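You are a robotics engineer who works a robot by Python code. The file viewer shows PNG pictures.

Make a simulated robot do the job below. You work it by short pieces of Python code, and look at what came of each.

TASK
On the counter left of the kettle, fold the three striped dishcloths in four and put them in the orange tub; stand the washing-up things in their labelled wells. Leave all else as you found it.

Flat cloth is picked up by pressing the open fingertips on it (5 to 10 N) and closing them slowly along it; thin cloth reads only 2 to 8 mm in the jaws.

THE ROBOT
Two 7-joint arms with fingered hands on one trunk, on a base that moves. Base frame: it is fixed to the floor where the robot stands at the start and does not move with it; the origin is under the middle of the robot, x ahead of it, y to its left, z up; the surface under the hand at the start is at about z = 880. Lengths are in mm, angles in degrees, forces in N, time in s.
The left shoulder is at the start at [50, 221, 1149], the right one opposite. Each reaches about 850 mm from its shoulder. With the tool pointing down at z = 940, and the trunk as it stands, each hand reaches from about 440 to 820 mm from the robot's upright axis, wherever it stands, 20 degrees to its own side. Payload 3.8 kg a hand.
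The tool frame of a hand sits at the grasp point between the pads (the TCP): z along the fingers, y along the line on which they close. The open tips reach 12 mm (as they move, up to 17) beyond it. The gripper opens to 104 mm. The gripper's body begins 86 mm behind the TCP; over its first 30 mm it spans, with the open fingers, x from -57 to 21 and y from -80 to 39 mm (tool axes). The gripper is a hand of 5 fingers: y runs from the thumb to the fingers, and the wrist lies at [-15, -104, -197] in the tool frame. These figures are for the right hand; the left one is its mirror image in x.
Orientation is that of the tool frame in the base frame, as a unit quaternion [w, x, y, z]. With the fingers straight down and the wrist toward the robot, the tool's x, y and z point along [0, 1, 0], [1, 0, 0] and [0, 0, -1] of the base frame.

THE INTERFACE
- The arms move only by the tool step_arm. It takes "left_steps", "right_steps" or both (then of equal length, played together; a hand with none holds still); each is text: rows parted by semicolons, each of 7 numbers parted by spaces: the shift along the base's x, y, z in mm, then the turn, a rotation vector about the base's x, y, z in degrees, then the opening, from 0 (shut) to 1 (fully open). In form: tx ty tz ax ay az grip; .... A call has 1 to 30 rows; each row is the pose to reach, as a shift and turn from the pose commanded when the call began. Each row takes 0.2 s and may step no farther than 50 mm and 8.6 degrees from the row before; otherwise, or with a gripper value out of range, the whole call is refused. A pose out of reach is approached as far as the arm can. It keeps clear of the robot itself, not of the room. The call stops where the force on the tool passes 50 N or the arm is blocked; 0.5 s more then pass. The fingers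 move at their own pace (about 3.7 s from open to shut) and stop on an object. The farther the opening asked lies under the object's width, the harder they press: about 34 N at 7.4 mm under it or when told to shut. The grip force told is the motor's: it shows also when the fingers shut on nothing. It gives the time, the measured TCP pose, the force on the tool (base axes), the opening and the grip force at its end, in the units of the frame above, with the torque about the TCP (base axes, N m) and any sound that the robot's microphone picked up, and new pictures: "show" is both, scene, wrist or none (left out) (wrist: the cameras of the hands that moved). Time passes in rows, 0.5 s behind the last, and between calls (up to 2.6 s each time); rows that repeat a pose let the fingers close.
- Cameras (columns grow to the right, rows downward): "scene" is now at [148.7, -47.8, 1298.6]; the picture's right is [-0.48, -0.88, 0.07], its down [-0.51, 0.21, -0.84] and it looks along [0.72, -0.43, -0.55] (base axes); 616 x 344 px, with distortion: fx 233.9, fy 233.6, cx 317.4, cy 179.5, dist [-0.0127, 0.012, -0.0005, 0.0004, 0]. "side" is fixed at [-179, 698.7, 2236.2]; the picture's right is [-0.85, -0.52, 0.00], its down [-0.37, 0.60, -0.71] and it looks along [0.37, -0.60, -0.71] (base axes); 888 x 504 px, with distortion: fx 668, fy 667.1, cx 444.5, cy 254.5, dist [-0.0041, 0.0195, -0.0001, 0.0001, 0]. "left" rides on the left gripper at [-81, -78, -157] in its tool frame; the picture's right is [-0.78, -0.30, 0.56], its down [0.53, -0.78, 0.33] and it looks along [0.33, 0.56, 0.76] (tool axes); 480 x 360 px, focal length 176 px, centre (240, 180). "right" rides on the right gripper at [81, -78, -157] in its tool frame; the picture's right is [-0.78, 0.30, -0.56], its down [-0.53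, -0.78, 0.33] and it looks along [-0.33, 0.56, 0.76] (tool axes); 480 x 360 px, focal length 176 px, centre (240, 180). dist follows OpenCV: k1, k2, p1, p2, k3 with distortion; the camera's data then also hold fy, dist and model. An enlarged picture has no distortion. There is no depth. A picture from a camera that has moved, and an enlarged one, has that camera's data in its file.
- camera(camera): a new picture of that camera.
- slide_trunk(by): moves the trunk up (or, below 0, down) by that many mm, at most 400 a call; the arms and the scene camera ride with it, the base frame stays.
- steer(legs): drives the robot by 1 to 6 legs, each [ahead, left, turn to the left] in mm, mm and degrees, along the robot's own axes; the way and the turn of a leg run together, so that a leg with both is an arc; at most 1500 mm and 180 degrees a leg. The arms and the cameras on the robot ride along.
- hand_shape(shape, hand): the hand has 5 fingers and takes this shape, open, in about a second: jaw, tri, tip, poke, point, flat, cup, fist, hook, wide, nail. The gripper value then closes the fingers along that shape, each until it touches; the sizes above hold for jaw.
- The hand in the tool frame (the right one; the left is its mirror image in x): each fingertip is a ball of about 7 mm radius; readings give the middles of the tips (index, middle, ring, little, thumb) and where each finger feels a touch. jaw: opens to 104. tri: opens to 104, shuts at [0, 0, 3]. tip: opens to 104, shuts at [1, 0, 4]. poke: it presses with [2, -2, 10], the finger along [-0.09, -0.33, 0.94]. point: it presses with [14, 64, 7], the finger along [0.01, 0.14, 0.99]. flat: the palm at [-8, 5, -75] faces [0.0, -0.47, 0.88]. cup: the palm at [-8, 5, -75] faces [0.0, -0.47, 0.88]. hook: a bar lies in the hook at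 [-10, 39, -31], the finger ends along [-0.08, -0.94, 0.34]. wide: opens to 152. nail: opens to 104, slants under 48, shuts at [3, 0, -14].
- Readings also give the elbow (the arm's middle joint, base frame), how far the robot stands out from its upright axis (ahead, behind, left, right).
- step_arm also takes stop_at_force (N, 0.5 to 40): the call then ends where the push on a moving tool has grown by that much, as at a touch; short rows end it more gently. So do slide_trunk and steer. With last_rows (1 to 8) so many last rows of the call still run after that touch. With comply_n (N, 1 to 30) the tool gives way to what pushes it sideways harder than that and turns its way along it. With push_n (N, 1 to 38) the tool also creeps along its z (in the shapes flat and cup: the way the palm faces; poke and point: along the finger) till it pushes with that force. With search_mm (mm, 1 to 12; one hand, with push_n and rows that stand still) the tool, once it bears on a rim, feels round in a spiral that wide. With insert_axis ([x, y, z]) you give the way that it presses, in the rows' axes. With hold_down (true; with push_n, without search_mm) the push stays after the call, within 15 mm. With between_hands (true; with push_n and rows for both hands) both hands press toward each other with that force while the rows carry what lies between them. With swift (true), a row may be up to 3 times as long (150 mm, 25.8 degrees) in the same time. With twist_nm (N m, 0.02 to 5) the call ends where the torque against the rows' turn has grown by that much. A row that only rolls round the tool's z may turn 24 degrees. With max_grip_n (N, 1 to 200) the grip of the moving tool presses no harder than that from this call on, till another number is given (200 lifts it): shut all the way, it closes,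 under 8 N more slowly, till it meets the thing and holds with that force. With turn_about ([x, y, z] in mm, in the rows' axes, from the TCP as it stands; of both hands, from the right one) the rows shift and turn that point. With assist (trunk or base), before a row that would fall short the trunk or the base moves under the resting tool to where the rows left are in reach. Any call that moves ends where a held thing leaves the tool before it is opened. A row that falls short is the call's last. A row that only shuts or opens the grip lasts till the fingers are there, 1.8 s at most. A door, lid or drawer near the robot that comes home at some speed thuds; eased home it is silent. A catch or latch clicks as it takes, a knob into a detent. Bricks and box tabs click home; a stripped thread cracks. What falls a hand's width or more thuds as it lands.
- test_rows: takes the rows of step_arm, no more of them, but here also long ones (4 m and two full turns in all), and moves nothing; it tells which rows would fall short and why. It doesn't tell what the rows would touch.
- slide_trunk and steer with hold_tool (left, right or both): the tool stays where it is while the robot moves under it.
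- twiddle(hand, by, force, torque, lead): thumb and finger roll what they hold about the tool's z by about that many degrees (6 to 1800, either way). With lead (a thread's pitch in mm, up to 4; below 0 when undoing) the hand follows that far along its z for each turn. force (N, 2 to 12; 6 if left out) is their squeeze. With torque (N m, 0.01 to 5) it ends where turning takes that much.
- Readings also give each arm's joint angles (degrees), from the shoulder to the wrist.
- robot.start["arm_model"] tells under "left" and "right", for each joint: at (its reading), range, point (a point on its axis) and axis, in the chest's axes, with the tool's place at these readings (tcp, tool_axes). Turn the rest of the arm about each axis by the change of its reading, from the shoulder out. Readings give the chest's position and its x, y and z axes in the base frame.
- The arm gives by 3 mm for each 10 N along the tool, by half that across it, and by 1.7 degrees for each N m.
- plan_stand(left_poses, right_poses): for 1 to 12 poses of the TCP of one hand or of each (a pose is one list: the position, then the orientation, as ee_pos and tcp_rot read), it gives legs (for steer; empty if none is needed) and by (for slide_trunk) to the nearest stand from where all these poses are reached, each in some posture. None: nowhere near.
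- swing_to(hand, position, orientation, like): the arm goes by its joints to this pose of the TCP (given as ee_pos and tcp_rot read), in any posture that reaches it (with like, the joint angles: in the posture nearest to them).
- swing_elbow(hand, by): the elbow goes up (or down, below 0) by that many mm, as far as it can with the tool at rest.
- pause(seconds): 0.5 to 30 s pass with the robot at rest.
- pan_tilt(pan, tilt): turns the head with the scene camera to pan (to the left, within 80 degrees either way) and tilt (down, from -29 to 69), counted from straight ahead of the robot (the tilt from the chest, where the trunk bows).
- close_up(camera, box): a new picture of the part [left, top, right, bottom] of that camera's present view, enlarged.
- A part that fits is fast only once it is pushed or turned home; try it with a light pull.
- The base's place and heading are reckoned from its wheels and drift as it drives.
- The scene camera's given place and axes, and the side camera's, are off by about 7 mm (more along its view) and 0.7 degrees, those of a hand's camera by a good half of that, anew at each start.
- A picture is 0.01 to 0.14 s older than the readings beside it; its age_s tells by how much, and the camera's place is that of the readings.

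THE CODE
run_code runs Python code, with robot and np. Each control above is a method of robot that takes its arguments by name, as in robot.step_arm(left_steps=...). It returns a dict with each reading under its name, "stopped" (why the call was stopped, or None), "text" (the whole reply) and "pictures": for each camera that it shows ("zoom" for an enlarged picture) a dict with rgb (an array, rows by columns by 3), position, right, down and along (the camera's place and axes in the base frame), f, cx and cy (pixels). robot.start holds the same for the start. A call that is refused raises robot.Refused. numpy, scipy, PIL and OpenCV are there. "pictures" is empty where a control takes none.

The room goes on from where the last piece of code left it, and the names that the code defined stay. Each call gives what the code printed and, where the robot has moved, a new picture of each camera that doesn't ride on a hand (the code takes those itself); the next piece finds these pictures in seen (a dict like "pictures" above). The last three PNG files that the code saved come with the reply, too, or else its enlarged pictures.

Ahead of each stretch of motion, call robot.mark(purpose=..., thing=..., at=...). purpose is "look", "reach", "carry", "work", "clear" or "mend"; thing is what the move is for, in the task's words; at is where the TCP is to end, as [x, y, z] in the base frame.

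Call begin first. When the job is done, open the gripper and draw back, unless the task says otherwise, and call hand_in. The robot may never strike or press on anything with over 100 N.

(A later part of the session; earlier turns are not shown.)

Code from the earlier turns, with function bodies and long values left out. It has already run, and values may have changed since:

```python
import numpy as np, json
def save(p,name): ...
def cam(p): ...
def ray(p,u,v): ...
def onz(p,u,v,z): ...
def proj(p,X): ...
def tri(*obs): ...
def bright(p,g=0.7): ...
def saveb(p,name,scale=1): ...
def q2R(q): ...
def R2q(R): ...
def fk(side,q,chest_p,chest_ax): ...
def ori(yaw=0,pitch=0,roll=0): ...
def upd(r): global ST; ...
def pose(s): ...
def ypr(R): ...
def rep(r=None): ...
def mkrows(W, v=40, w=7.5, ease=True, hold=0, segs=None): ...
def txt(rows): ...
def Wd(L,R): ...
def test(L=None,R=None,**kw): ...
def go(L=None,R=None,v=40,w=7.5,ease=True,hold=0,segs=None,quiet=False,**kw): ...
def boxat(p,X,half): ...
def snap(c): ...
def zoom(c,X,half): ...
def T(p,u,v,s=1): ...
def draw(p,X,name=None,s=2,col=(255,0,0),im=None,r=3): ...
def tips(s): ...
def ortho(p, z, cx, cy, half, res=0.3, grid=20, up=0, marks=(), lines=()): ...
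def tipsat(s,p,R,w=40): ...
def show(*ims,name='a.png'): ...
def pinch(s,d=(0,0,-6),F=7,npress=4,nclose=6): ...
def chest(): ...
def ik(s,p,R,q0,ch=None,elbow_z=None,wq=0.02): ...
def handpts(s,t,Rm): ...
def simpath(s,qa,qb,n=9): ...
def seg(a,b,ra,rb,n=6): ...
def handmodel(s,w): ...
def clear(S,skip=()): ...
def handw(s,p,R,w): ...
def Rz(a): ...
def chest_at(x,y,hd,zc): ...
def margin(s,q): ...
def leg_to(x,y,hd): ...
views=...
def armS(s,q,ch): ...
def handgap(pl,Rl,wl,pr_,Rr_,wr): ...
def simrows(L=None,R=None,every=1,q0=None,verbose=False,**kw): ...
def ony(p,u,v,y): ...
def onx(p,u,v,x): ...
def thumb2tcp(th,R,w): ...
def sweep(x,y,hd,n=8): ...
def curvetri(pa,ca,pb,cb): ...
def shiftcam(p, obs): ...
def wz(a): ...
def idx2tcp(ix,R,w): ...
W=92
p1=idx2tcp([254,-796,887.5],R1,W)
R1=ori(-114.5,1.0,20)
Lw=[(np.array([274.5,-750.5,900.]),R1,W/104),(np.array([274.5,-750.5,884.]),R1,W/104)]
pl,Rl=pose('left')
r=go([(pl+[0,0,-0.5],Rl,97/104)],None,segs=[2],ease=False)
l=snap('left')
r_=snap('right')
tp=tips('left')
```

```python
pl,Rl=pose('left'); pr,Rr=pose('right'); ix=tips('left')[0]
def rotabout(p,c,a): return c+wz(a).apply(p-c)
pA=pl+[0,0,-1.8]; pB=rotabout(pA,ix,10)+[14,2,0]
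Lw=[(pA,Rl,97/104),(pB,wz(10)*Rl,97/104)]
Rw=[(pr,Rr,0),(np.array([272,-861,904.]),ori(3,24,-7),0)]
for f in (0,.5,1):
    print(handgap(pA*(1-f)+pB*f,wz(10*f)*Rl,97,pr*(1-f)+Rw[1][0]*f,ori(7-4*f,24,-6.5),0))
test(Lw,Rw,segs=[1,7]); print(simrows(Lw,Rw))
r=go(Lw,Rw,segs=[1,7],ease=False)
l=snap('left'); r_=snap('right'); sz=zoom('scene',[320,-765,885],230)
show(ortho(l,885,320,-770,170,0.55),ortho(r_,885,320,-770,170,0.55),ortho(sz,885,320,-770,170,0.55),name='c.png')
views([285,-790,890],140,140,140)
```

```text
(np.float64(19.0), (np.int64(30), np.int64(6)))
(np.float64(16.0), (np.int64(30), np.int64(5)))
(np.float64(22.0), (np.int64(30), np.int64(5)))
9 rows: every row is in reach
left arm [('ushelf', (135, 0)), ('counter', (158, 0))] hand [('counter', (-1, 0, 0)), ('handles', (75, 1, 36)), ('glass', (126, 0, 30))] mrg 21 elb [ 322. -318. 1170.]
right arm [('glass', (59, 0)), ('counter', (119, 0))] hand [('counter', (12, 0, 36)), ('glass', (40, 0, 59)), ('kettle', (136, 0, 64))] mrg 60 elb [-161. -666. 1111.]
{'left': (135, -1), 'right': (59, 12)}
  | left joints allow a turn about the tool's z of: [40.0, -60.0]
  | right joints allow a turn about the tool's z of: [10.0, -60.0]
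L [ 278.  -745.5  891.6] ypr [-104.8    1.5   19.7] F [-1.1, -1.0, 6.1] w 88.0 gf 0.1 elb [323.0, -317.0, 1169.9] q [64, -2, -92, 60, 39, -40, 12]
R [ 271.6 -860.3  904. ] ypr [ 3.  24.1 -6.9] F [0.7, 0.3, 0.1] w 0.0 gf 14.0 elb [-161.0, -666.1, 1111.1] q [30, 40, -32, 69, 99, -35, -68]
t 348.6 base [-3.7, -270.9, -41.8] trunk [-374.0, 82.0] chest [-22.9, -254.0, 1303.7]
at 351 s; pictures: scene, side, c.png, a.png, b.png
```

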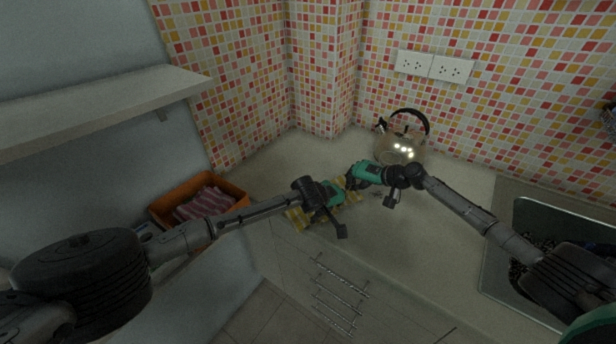

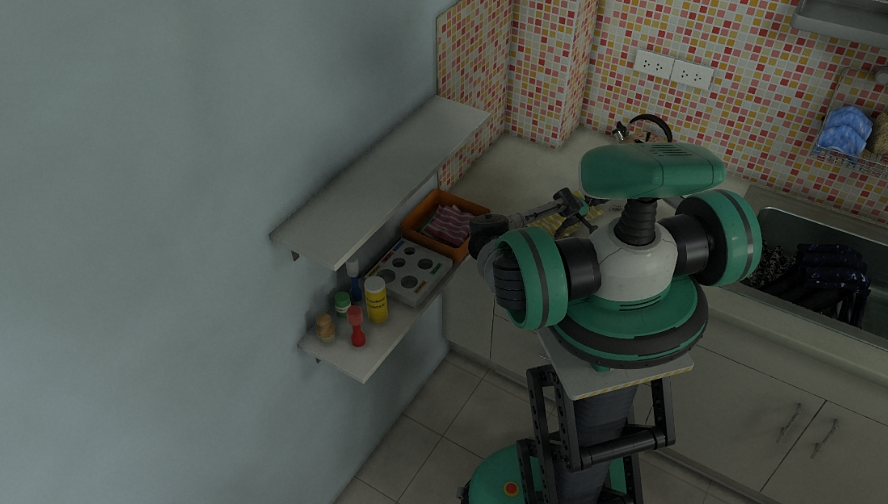

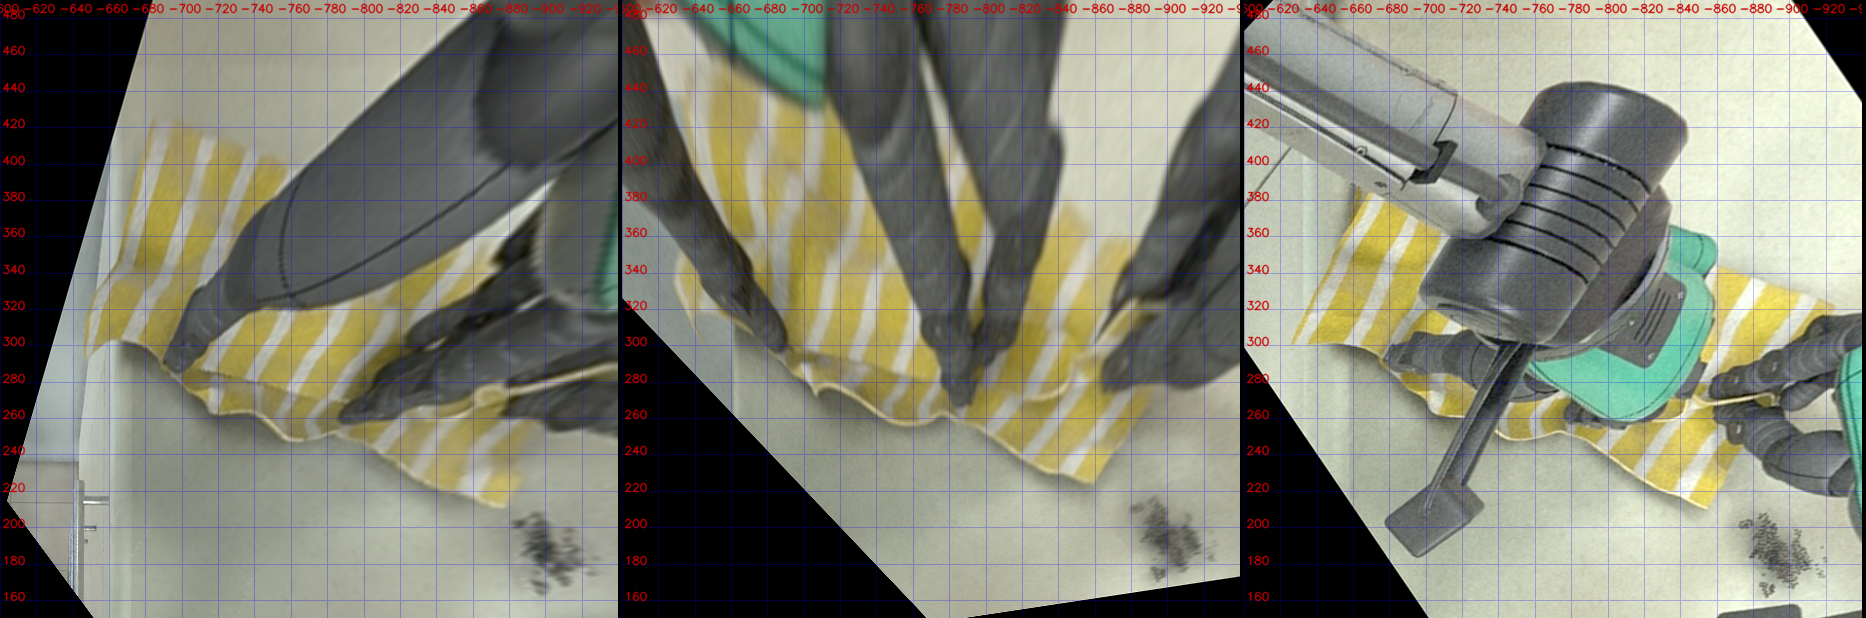

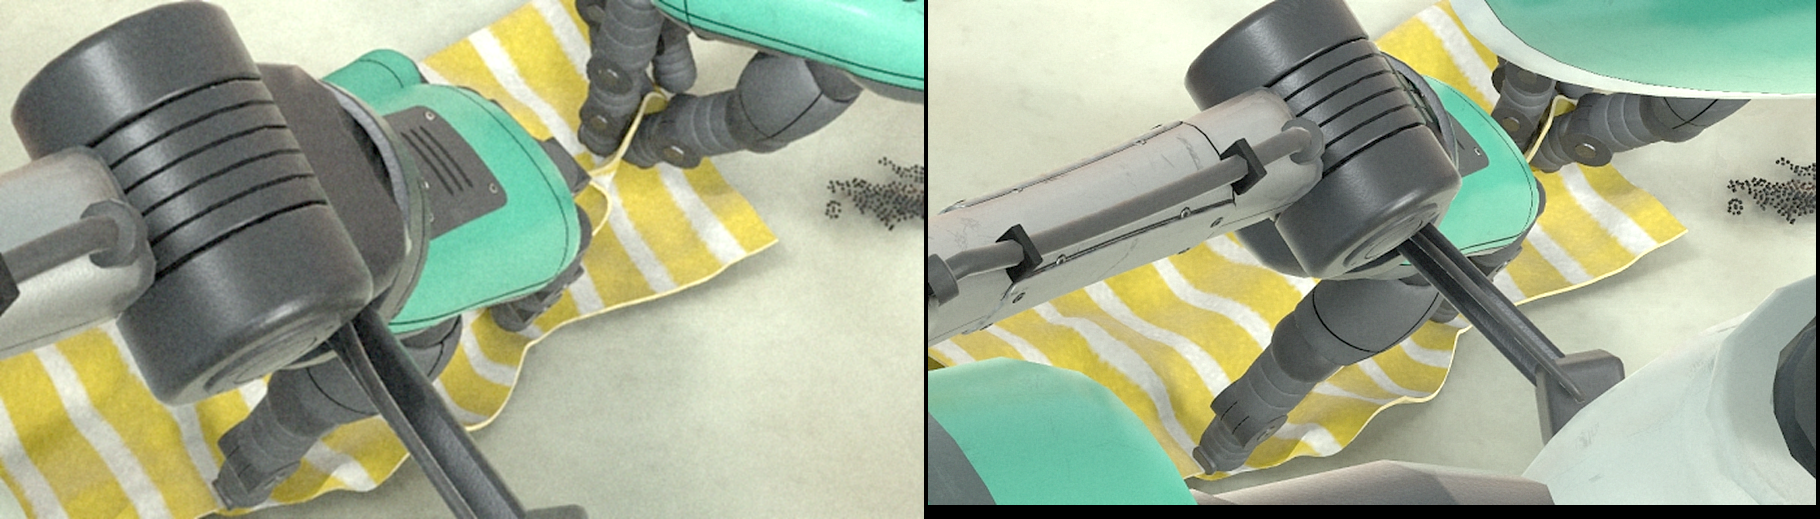

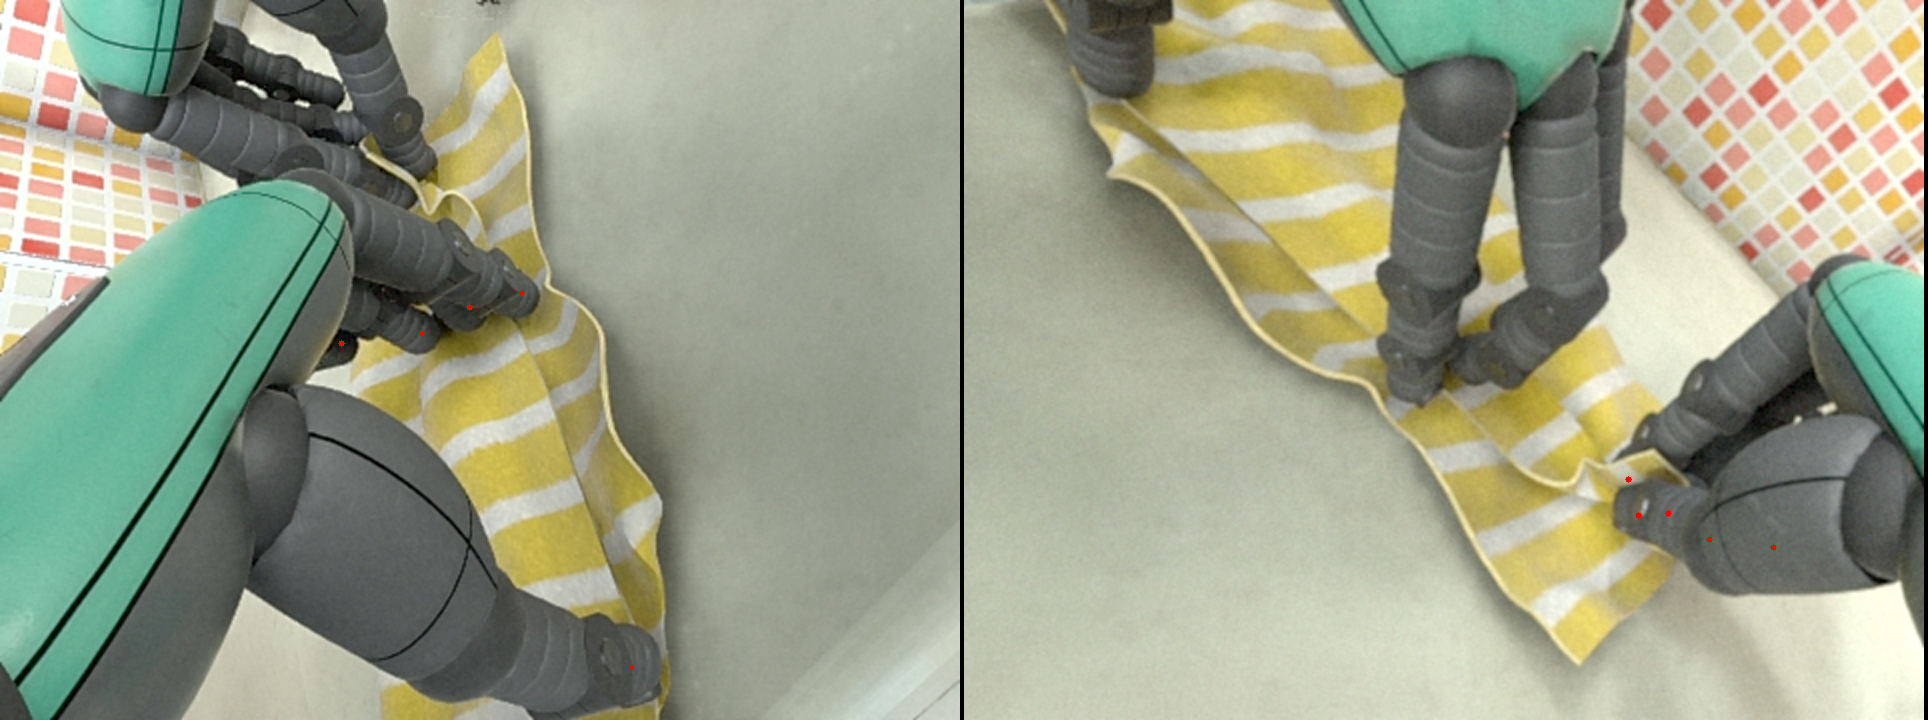

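```python
pl,Rl=pose('left')
Lw=[(pl+[0,0,30],Rl,97/104),(np.array([300,-705,945.]),ori(-100,14,10),90/104),(np.array([325,-656,940.]),ori(-94,30),82/104)]
test(Lw,None,v=22); print(simrows(Lw,None))
robot.mark(purpose='reach',thing='yellow striped dishcloth (left end)',at=[325,-656,940])
r=go(Lw,None,v=22)
l=snap('left'); r_=snap('right'); sz=zoom('scene',[320,-765,885],230)
show(ortho(l,885,320,-770,170,0.55),ortho(r_,885,320,-770,170,0.55),ortho(sz,885,320,-770,170,0.55),name='c.png')
views([300,-775,890],170,170,170)
```

```text
8 rows: every row is in reach
left arm [('ushelf', (87, 3)), ('powder', (124, 6))] hand [('counter', (21, 0, 36)), ('handles', (94, 0, 36)), ('tubR', (125, 6, 27))] mrg 23 elb [ 387. -148. 1128.]
{'left': (87, 21)}
  | left joints allow a turn about the tool's z of: [300.0, -90.0]
L [ 326.6 -655.1  937. ] ypr [-93.9  29.6  -0. ] F [0.2, -0.3, -0.1] w 81.9 gf 0.2 elb [390.9, -149.0, 1130.9] q [49, 33, -78, 92, 29, -15, 27]
R [ 272.3 -861.   904.1] ypr [ 3.  24.1 -6.9] F [0.6, -0.3, 0.1] w 0.0 gf 14.3 elb [-159.9, -666.9, 1111.1] q [30, 40, -32, 69, 99, -35, -68]
t 354.7 base [-3.7, -270.9, -41.8] trunk [-374.0, 82.0] chest [-22.3, -254.8, 1303.3]
at 356 s; pictures: scene, side, c.png, a.png, b.png
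```

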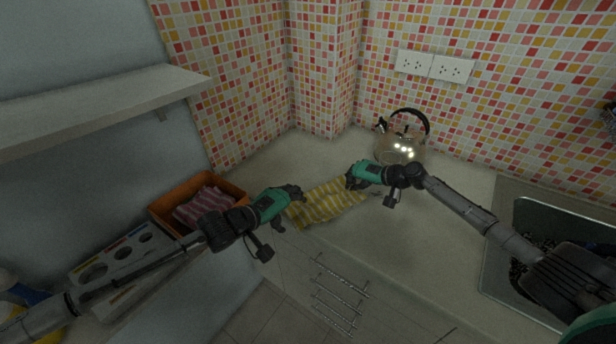

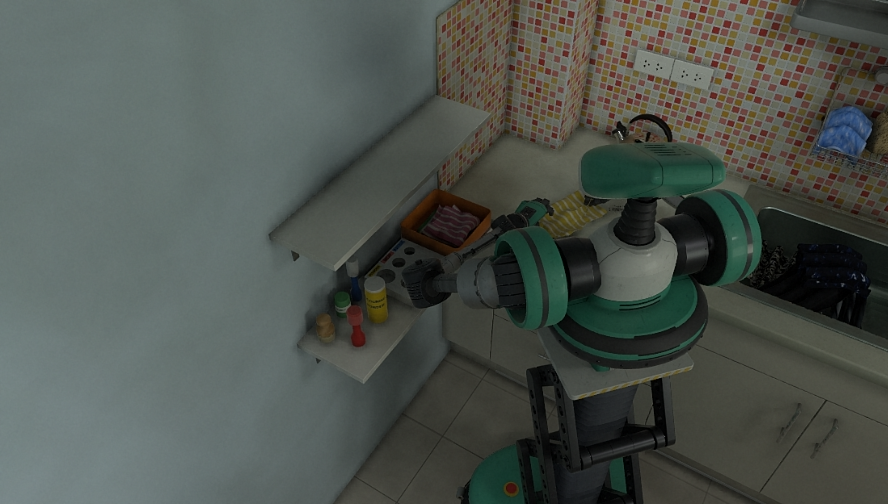

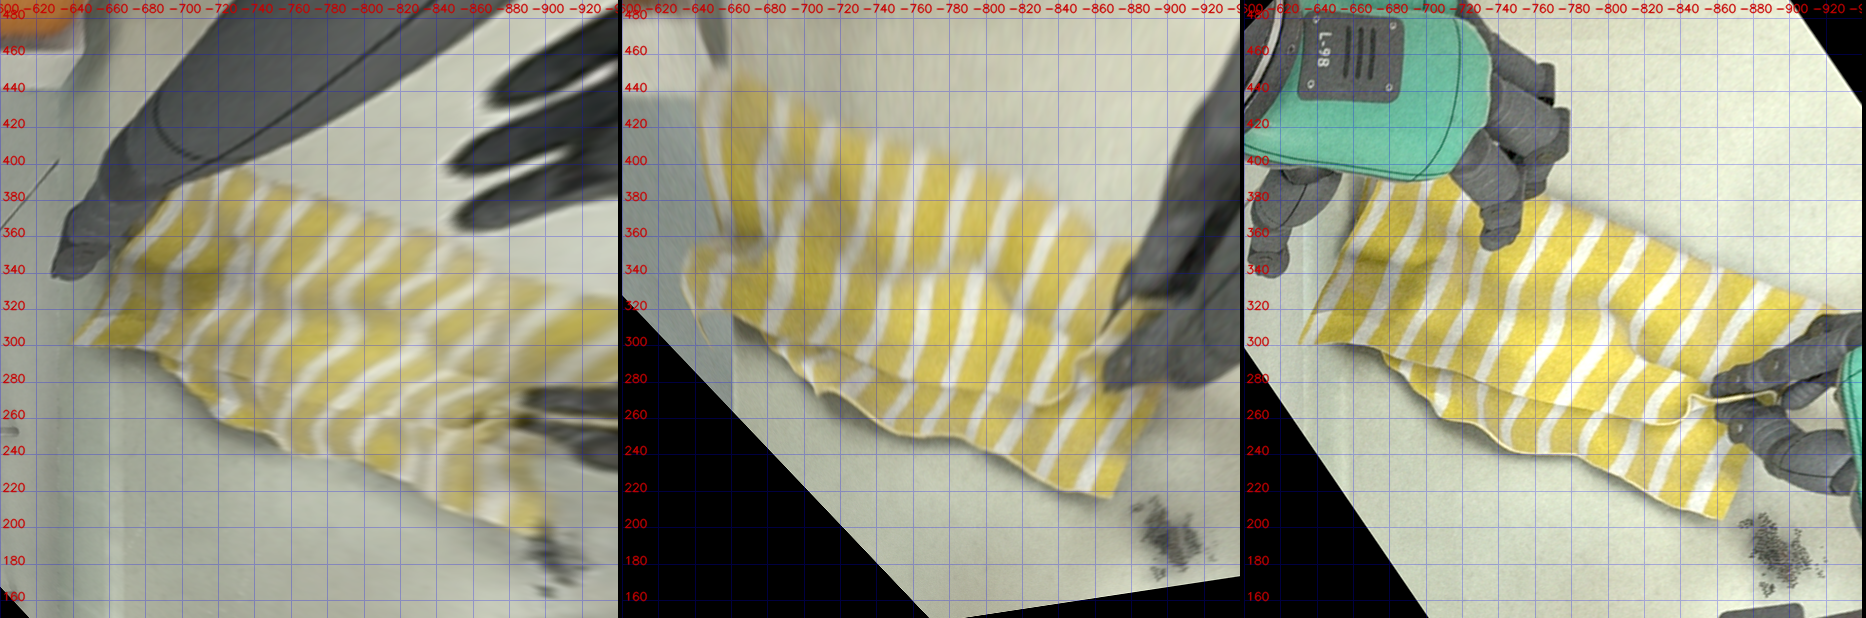

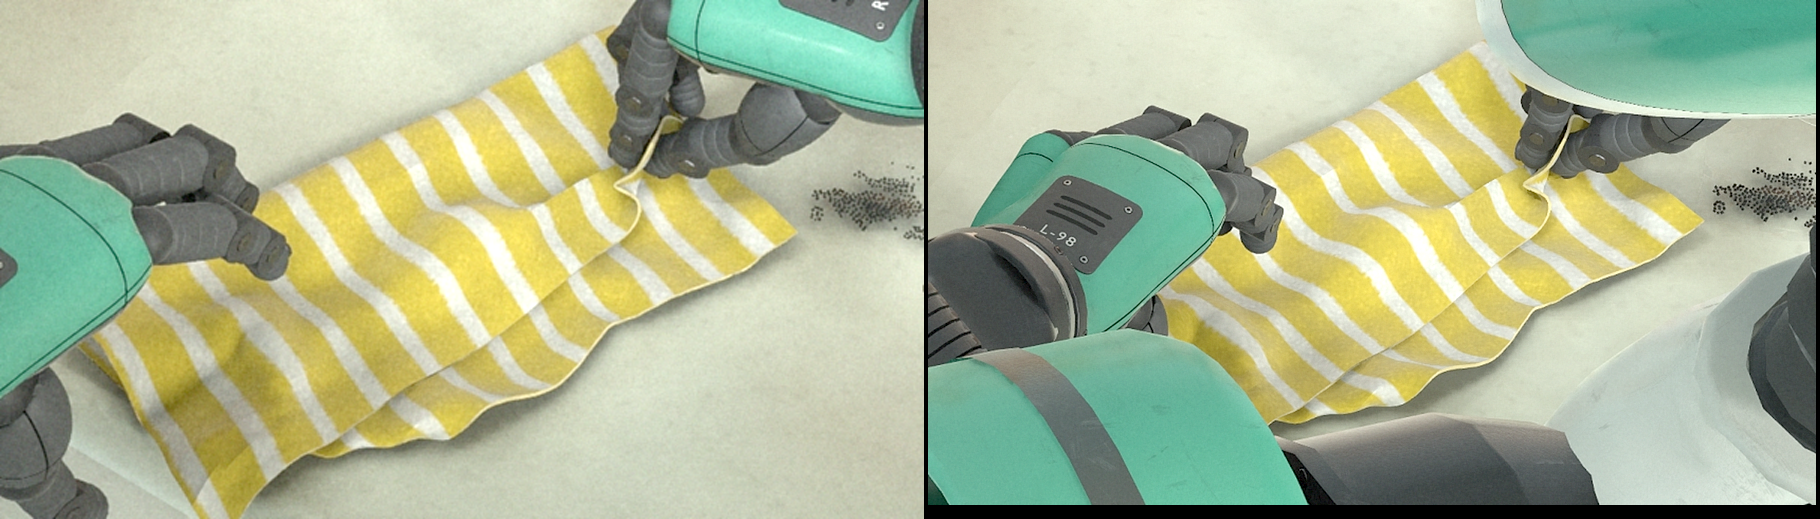

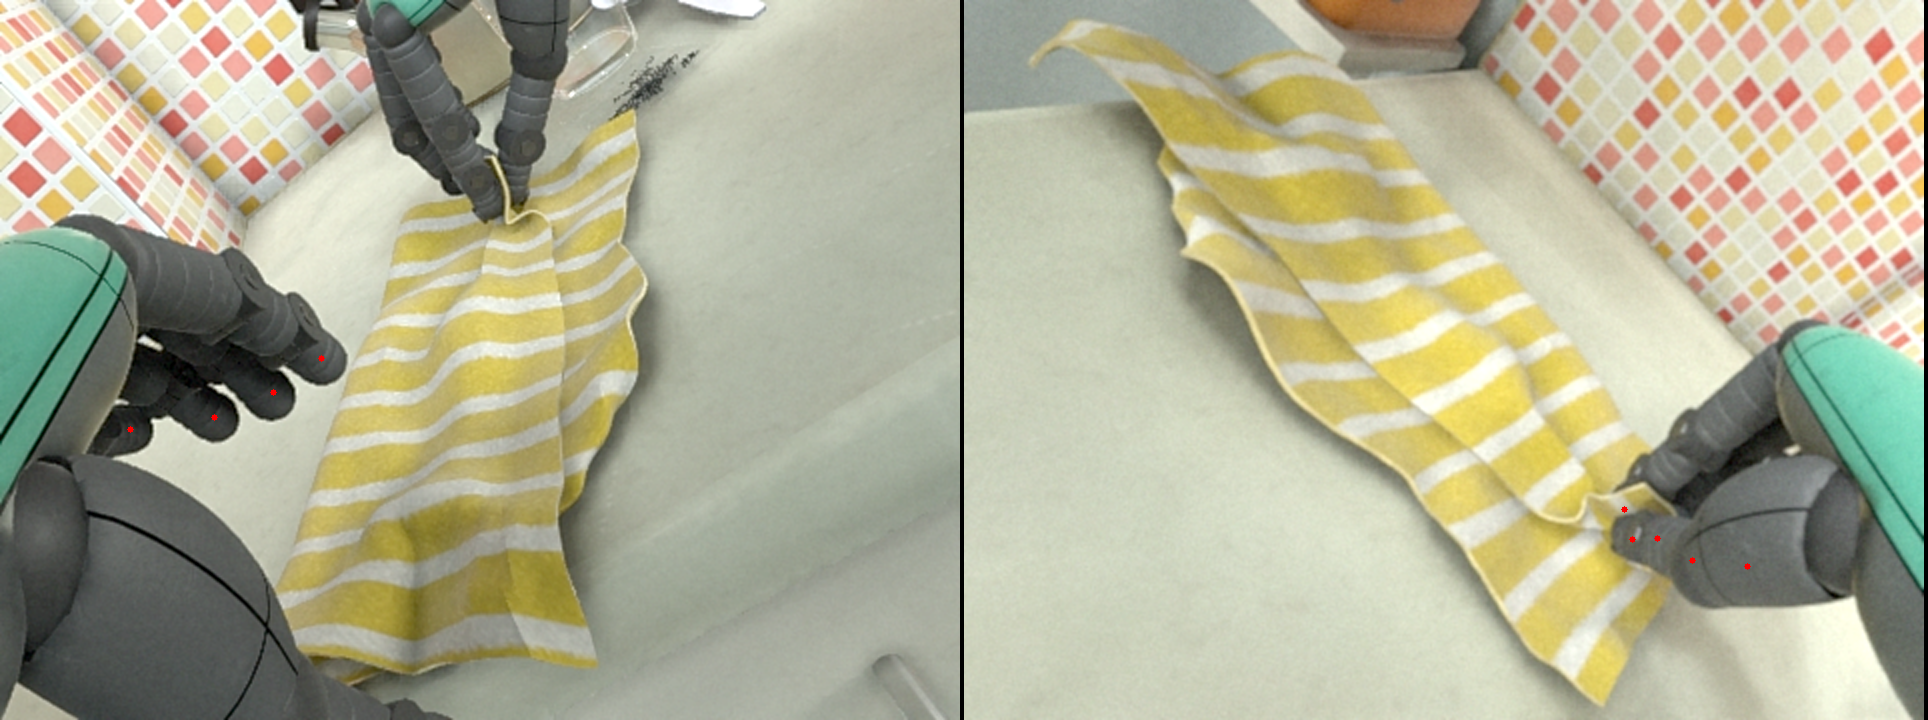

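```python
pr,Rr=pose('right')
Rw=[(np.array([273,-861,893.8]),ori(3,22,-8),0),(np.array([330,-858,893.8]),ori(18,22,-8),0)]
test(None,Rw,segs=[2,7]); print(simrows(None,Rw))
robot.mark(purpose='work',thing='yellow striped dishcloth (square it for the second fold)',at=[330,-858,894])
r=go(None,Rw,segs=[2,7],ease=False)
l=snap('left'); r_=snap('right'); sz=zoom('scene',[320,-765,885],230)
show(ortho(l,885,320,-770,170,0.55),ortho(r_,885,320,-770,170,0.55),ortho(sz,885,320,-770,170,0.55),name='c.png')
views([330,-765,890],170,170,170)
```

```text
10 rows: every row is in reach
right arm [('glass', (27, 3)), ('kettle', (106, 3))] hand [('counter', (2, 0, 36)), ('glass', (24, 3, 62)), ('kettle', (109, 3, 64))] mrg 35 elb [ -51. -668. 1134.]
{'right': (27, 2)}
  | right joints allow a turn about the tool's z of: [30.0, -10.0]
L [ 326.3 -654.5  936.5] ypr [-93.8  29.4  -0.1] F [0.2, -0.6, 0.0] w 84.2 gf 0.1 elb [390.1, -149.1, 1129.9] q [48, 33, -77, 92, 29, -15, 27]
R [ 330.5 -858.   895.4] ypr [17.9 21.9 -8.2] F [-0.8, -0.4, 3.4] w 0.0 gf 13.9 elb [-53.9, -669.0, 1131.9] q [47, 25, -34, 39, 102, -52, -91]
t 361.3 base [-3.6, -270.9, -41.8] trunk [-374.0, 82.0] chest [-21.8, -254.2, 1303.3]
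at 363 s; pictures: scene, side, c.png, a.png, b.png
```

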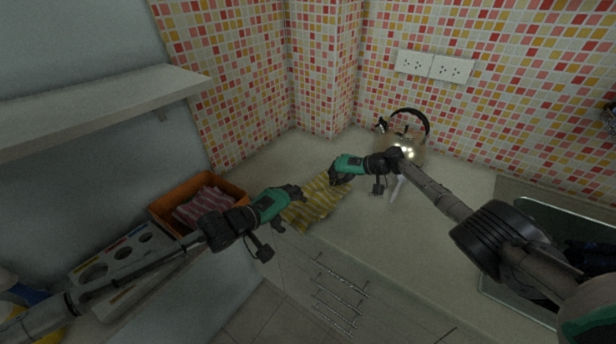

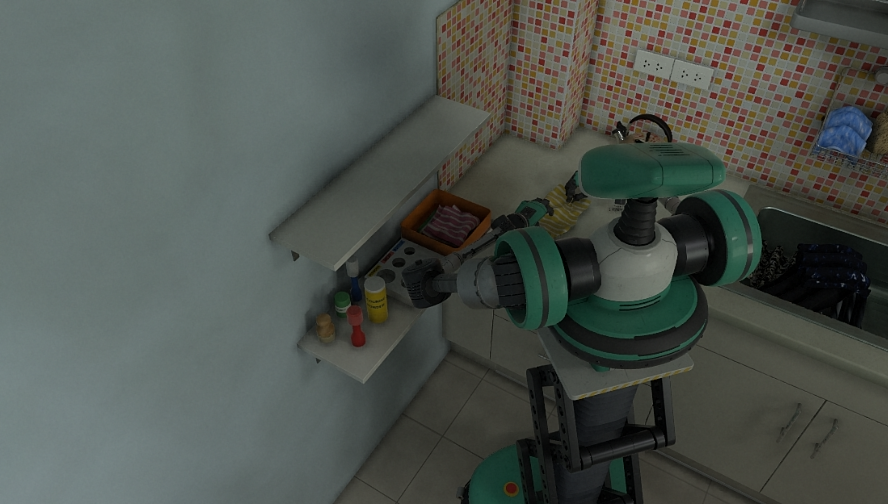

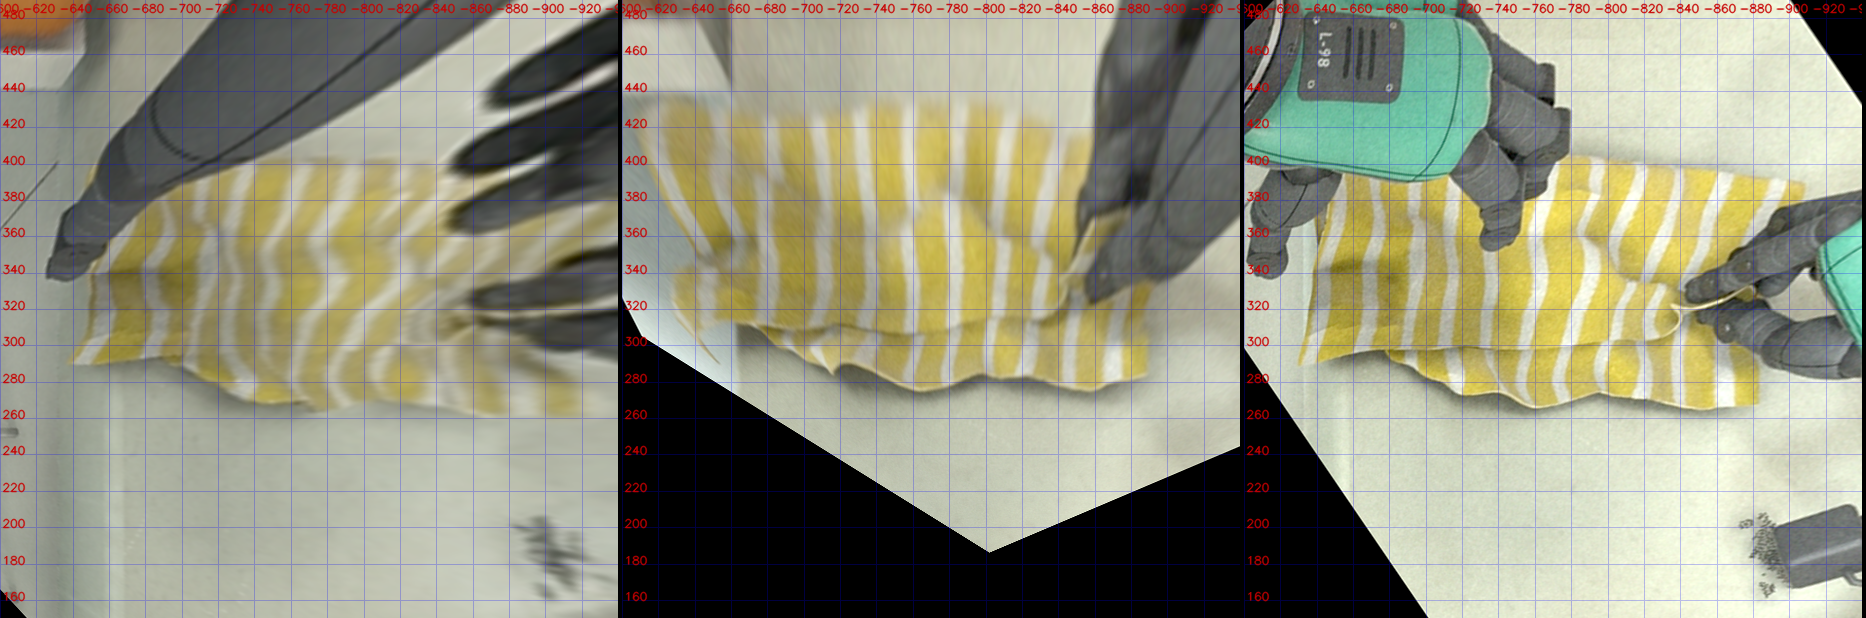

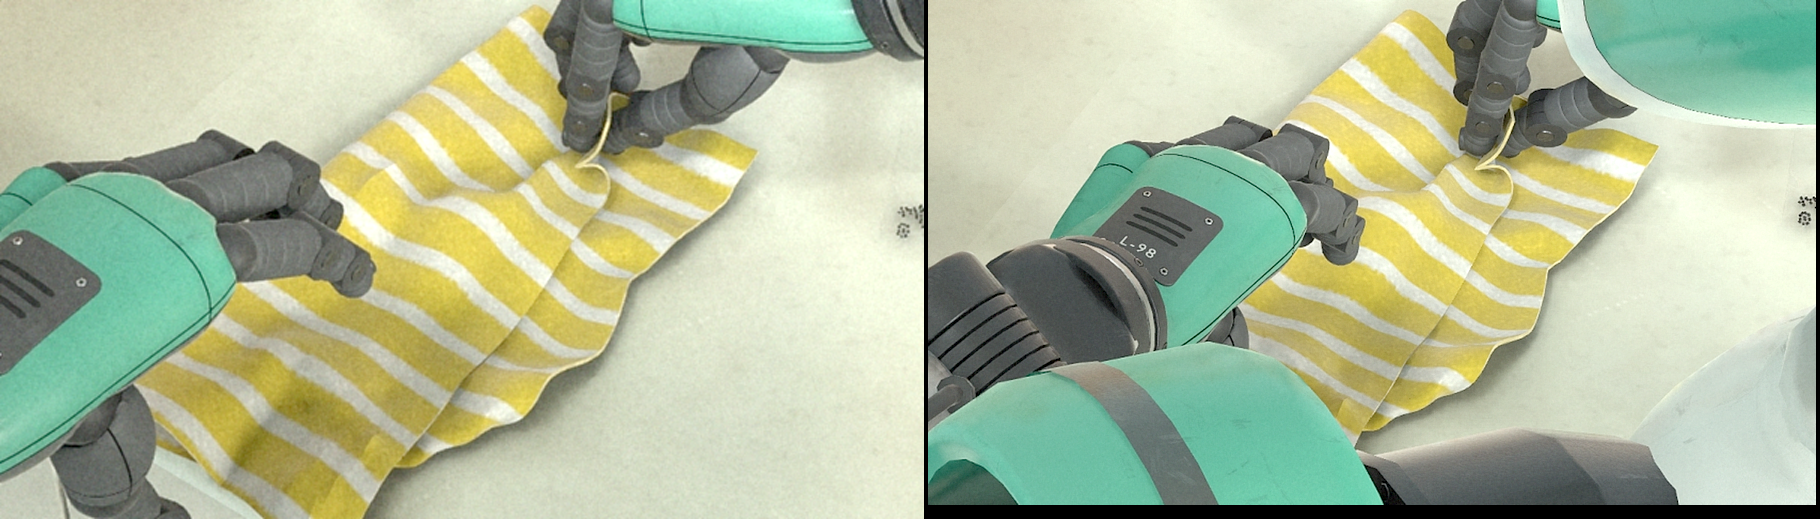

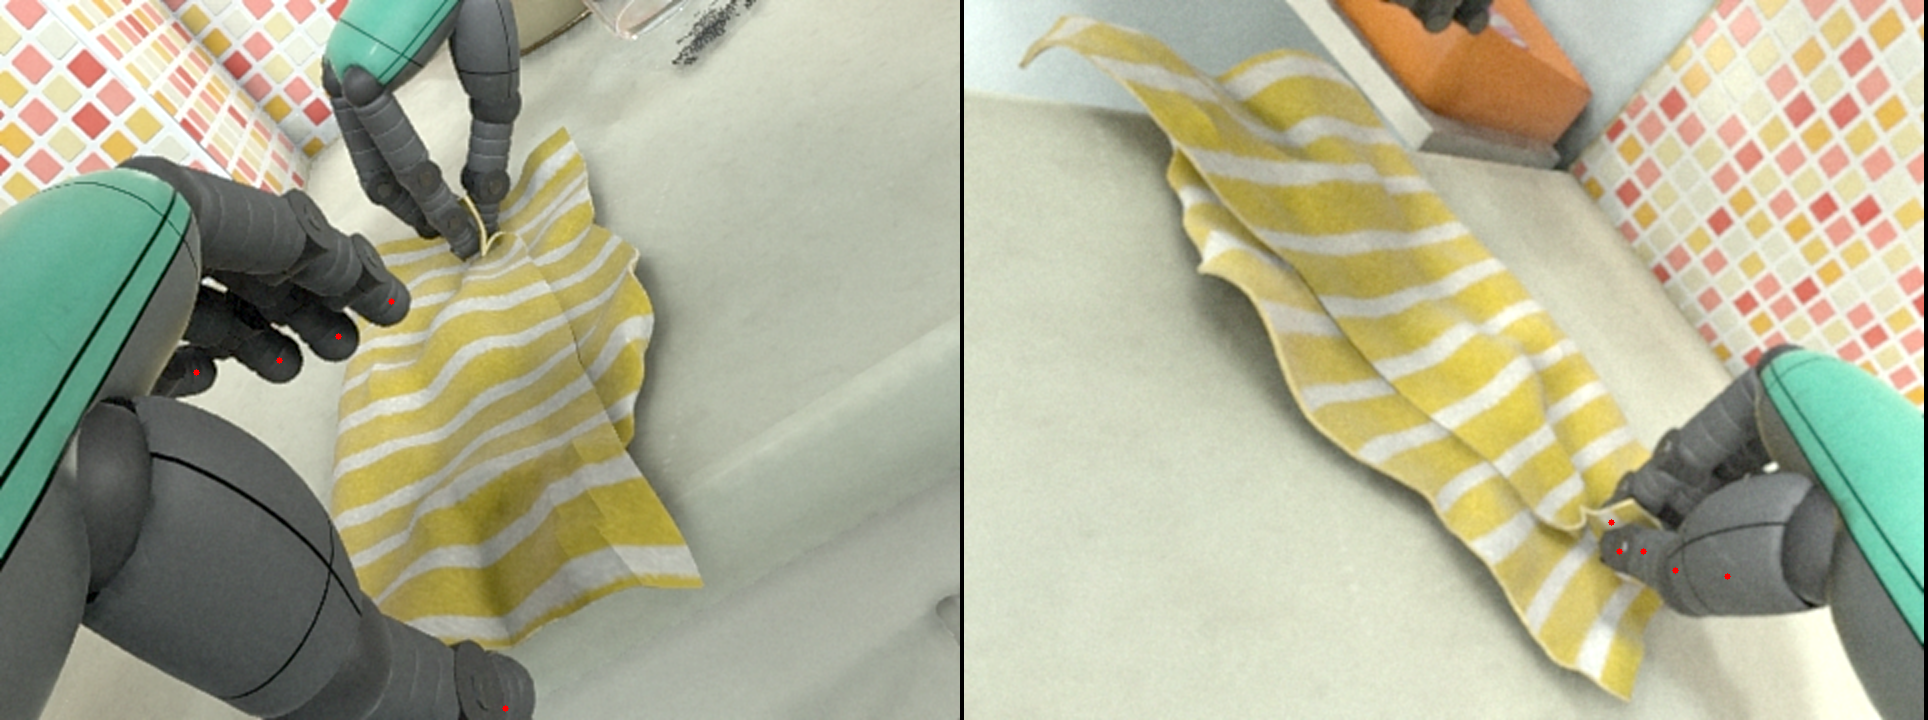

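```python
pr,Rr=pose('right')
Rg=ori(-94,66)
pre=thumb2tcp(np.array([350,-598,824.]),Rg,79)
Lw=[(np.array([340,-630,905.]),ori(-96,52),79/104),(pre,Rg,79/104)]
Rw=[(pr+[0,6,0],Rr,0),(pr+[0,12,0],Rr,0)]
test(Lw,Rw,v=20); print(simrows(Lw,Rw)); print(pre)
```

```text
7 rows: every row is in reach
left arm [('lshelf', (46, 4)), ('holder', (58, 4))] hand [('counter', (34, 5, 9)), ('lshelf', (49, 4, 64)), ('holder', (61, 4, 64))] mrg 46 elb [ 314. -142. 1057.]
right arm [('glass', (29, 0)), ('kettle', (108, 0))] hand [('counter', (4, 0, 36)), ('glass', (26, 0, 62)), ('kettle', (111, 0, 64))] mrg 36 elb [ -66. -666. 1125.]
{'left': (46, 34), 'right': (29, 4)}
[ 348.9 -613.4  868.6]
at 365 s; pictures: scene, side
```

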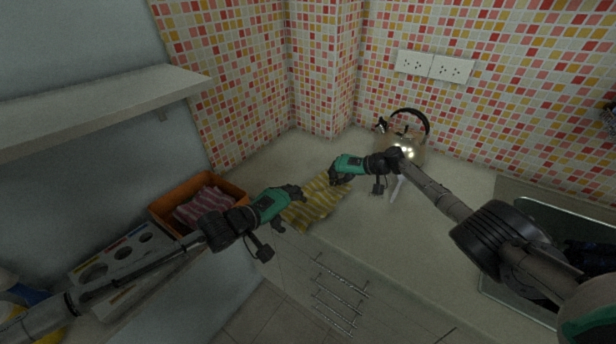

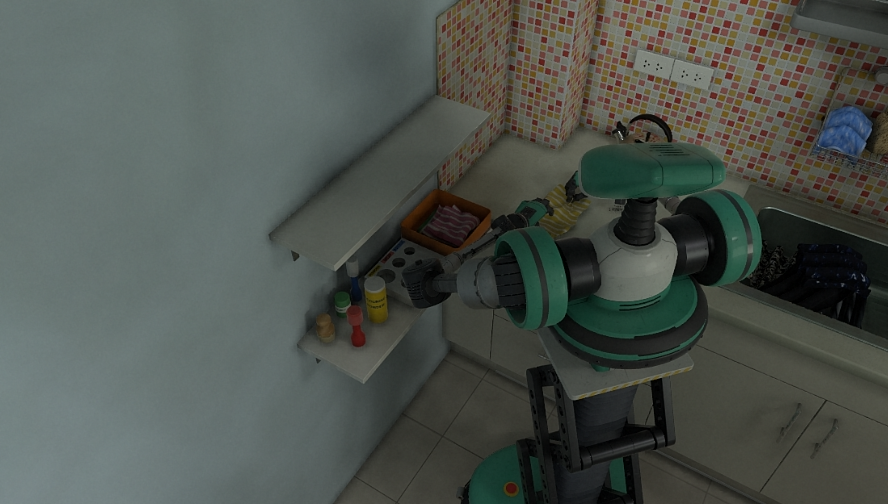

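```python
pre=thumb2tcp(np.array([349,-596,830.]),Rg,79)
Lw=[(np.array([340,-627,910.]),ori(-96,52),79/104),(pre,Rg,79/104)]
robot.mark(purpose='reach',thing='yellow striped dishcloth (left end)',at=[349,-647,886])
r=go(Lw,Rw,v=20)
l=snap('left'); r_=snap('right'); sz=zoom('scene',[340,-700,885],160)
show(ortho(l,885,340,-700,110,0.36),ortho(r_,885,340,-700,110,0.36),ortho(sz,885,340,-700,110,0.36),name='c.png')
views([345,-645,885],90,90,90)
```

```text
| left joints allow a turn about the tool's z of: [170.0, -70.0]
  | right joints allow a turn about the tool's z of: [30.0, -10.0]
L [ 348.2 -611.2  874.8] ypr [-94.1  66.    0.2] F [0.1, -1.0, 0.0] w 78.1 gf 0.1 elb [311.1, -133.8, 1055.0] q [26, 23, -63, 60, 19, 48, 17]
R [ 330.1 -846.3  895.4] ypr [17.9 21.8 -8.2] F [0.3, -1.4, 3.9] w 0.0 gf 13.8 elb [-67.1, -666.9, 1123.9] q [44, 27, -34, 45, 101, -50, -87]
t 366.8 base [-3.6, -270.9, -41.8] trunk [-374.0, 82.0] chest [-22.5, -254.4, 1303.3]
at 368 s; pictures: scene, side, c.png, a.png, b.png
```

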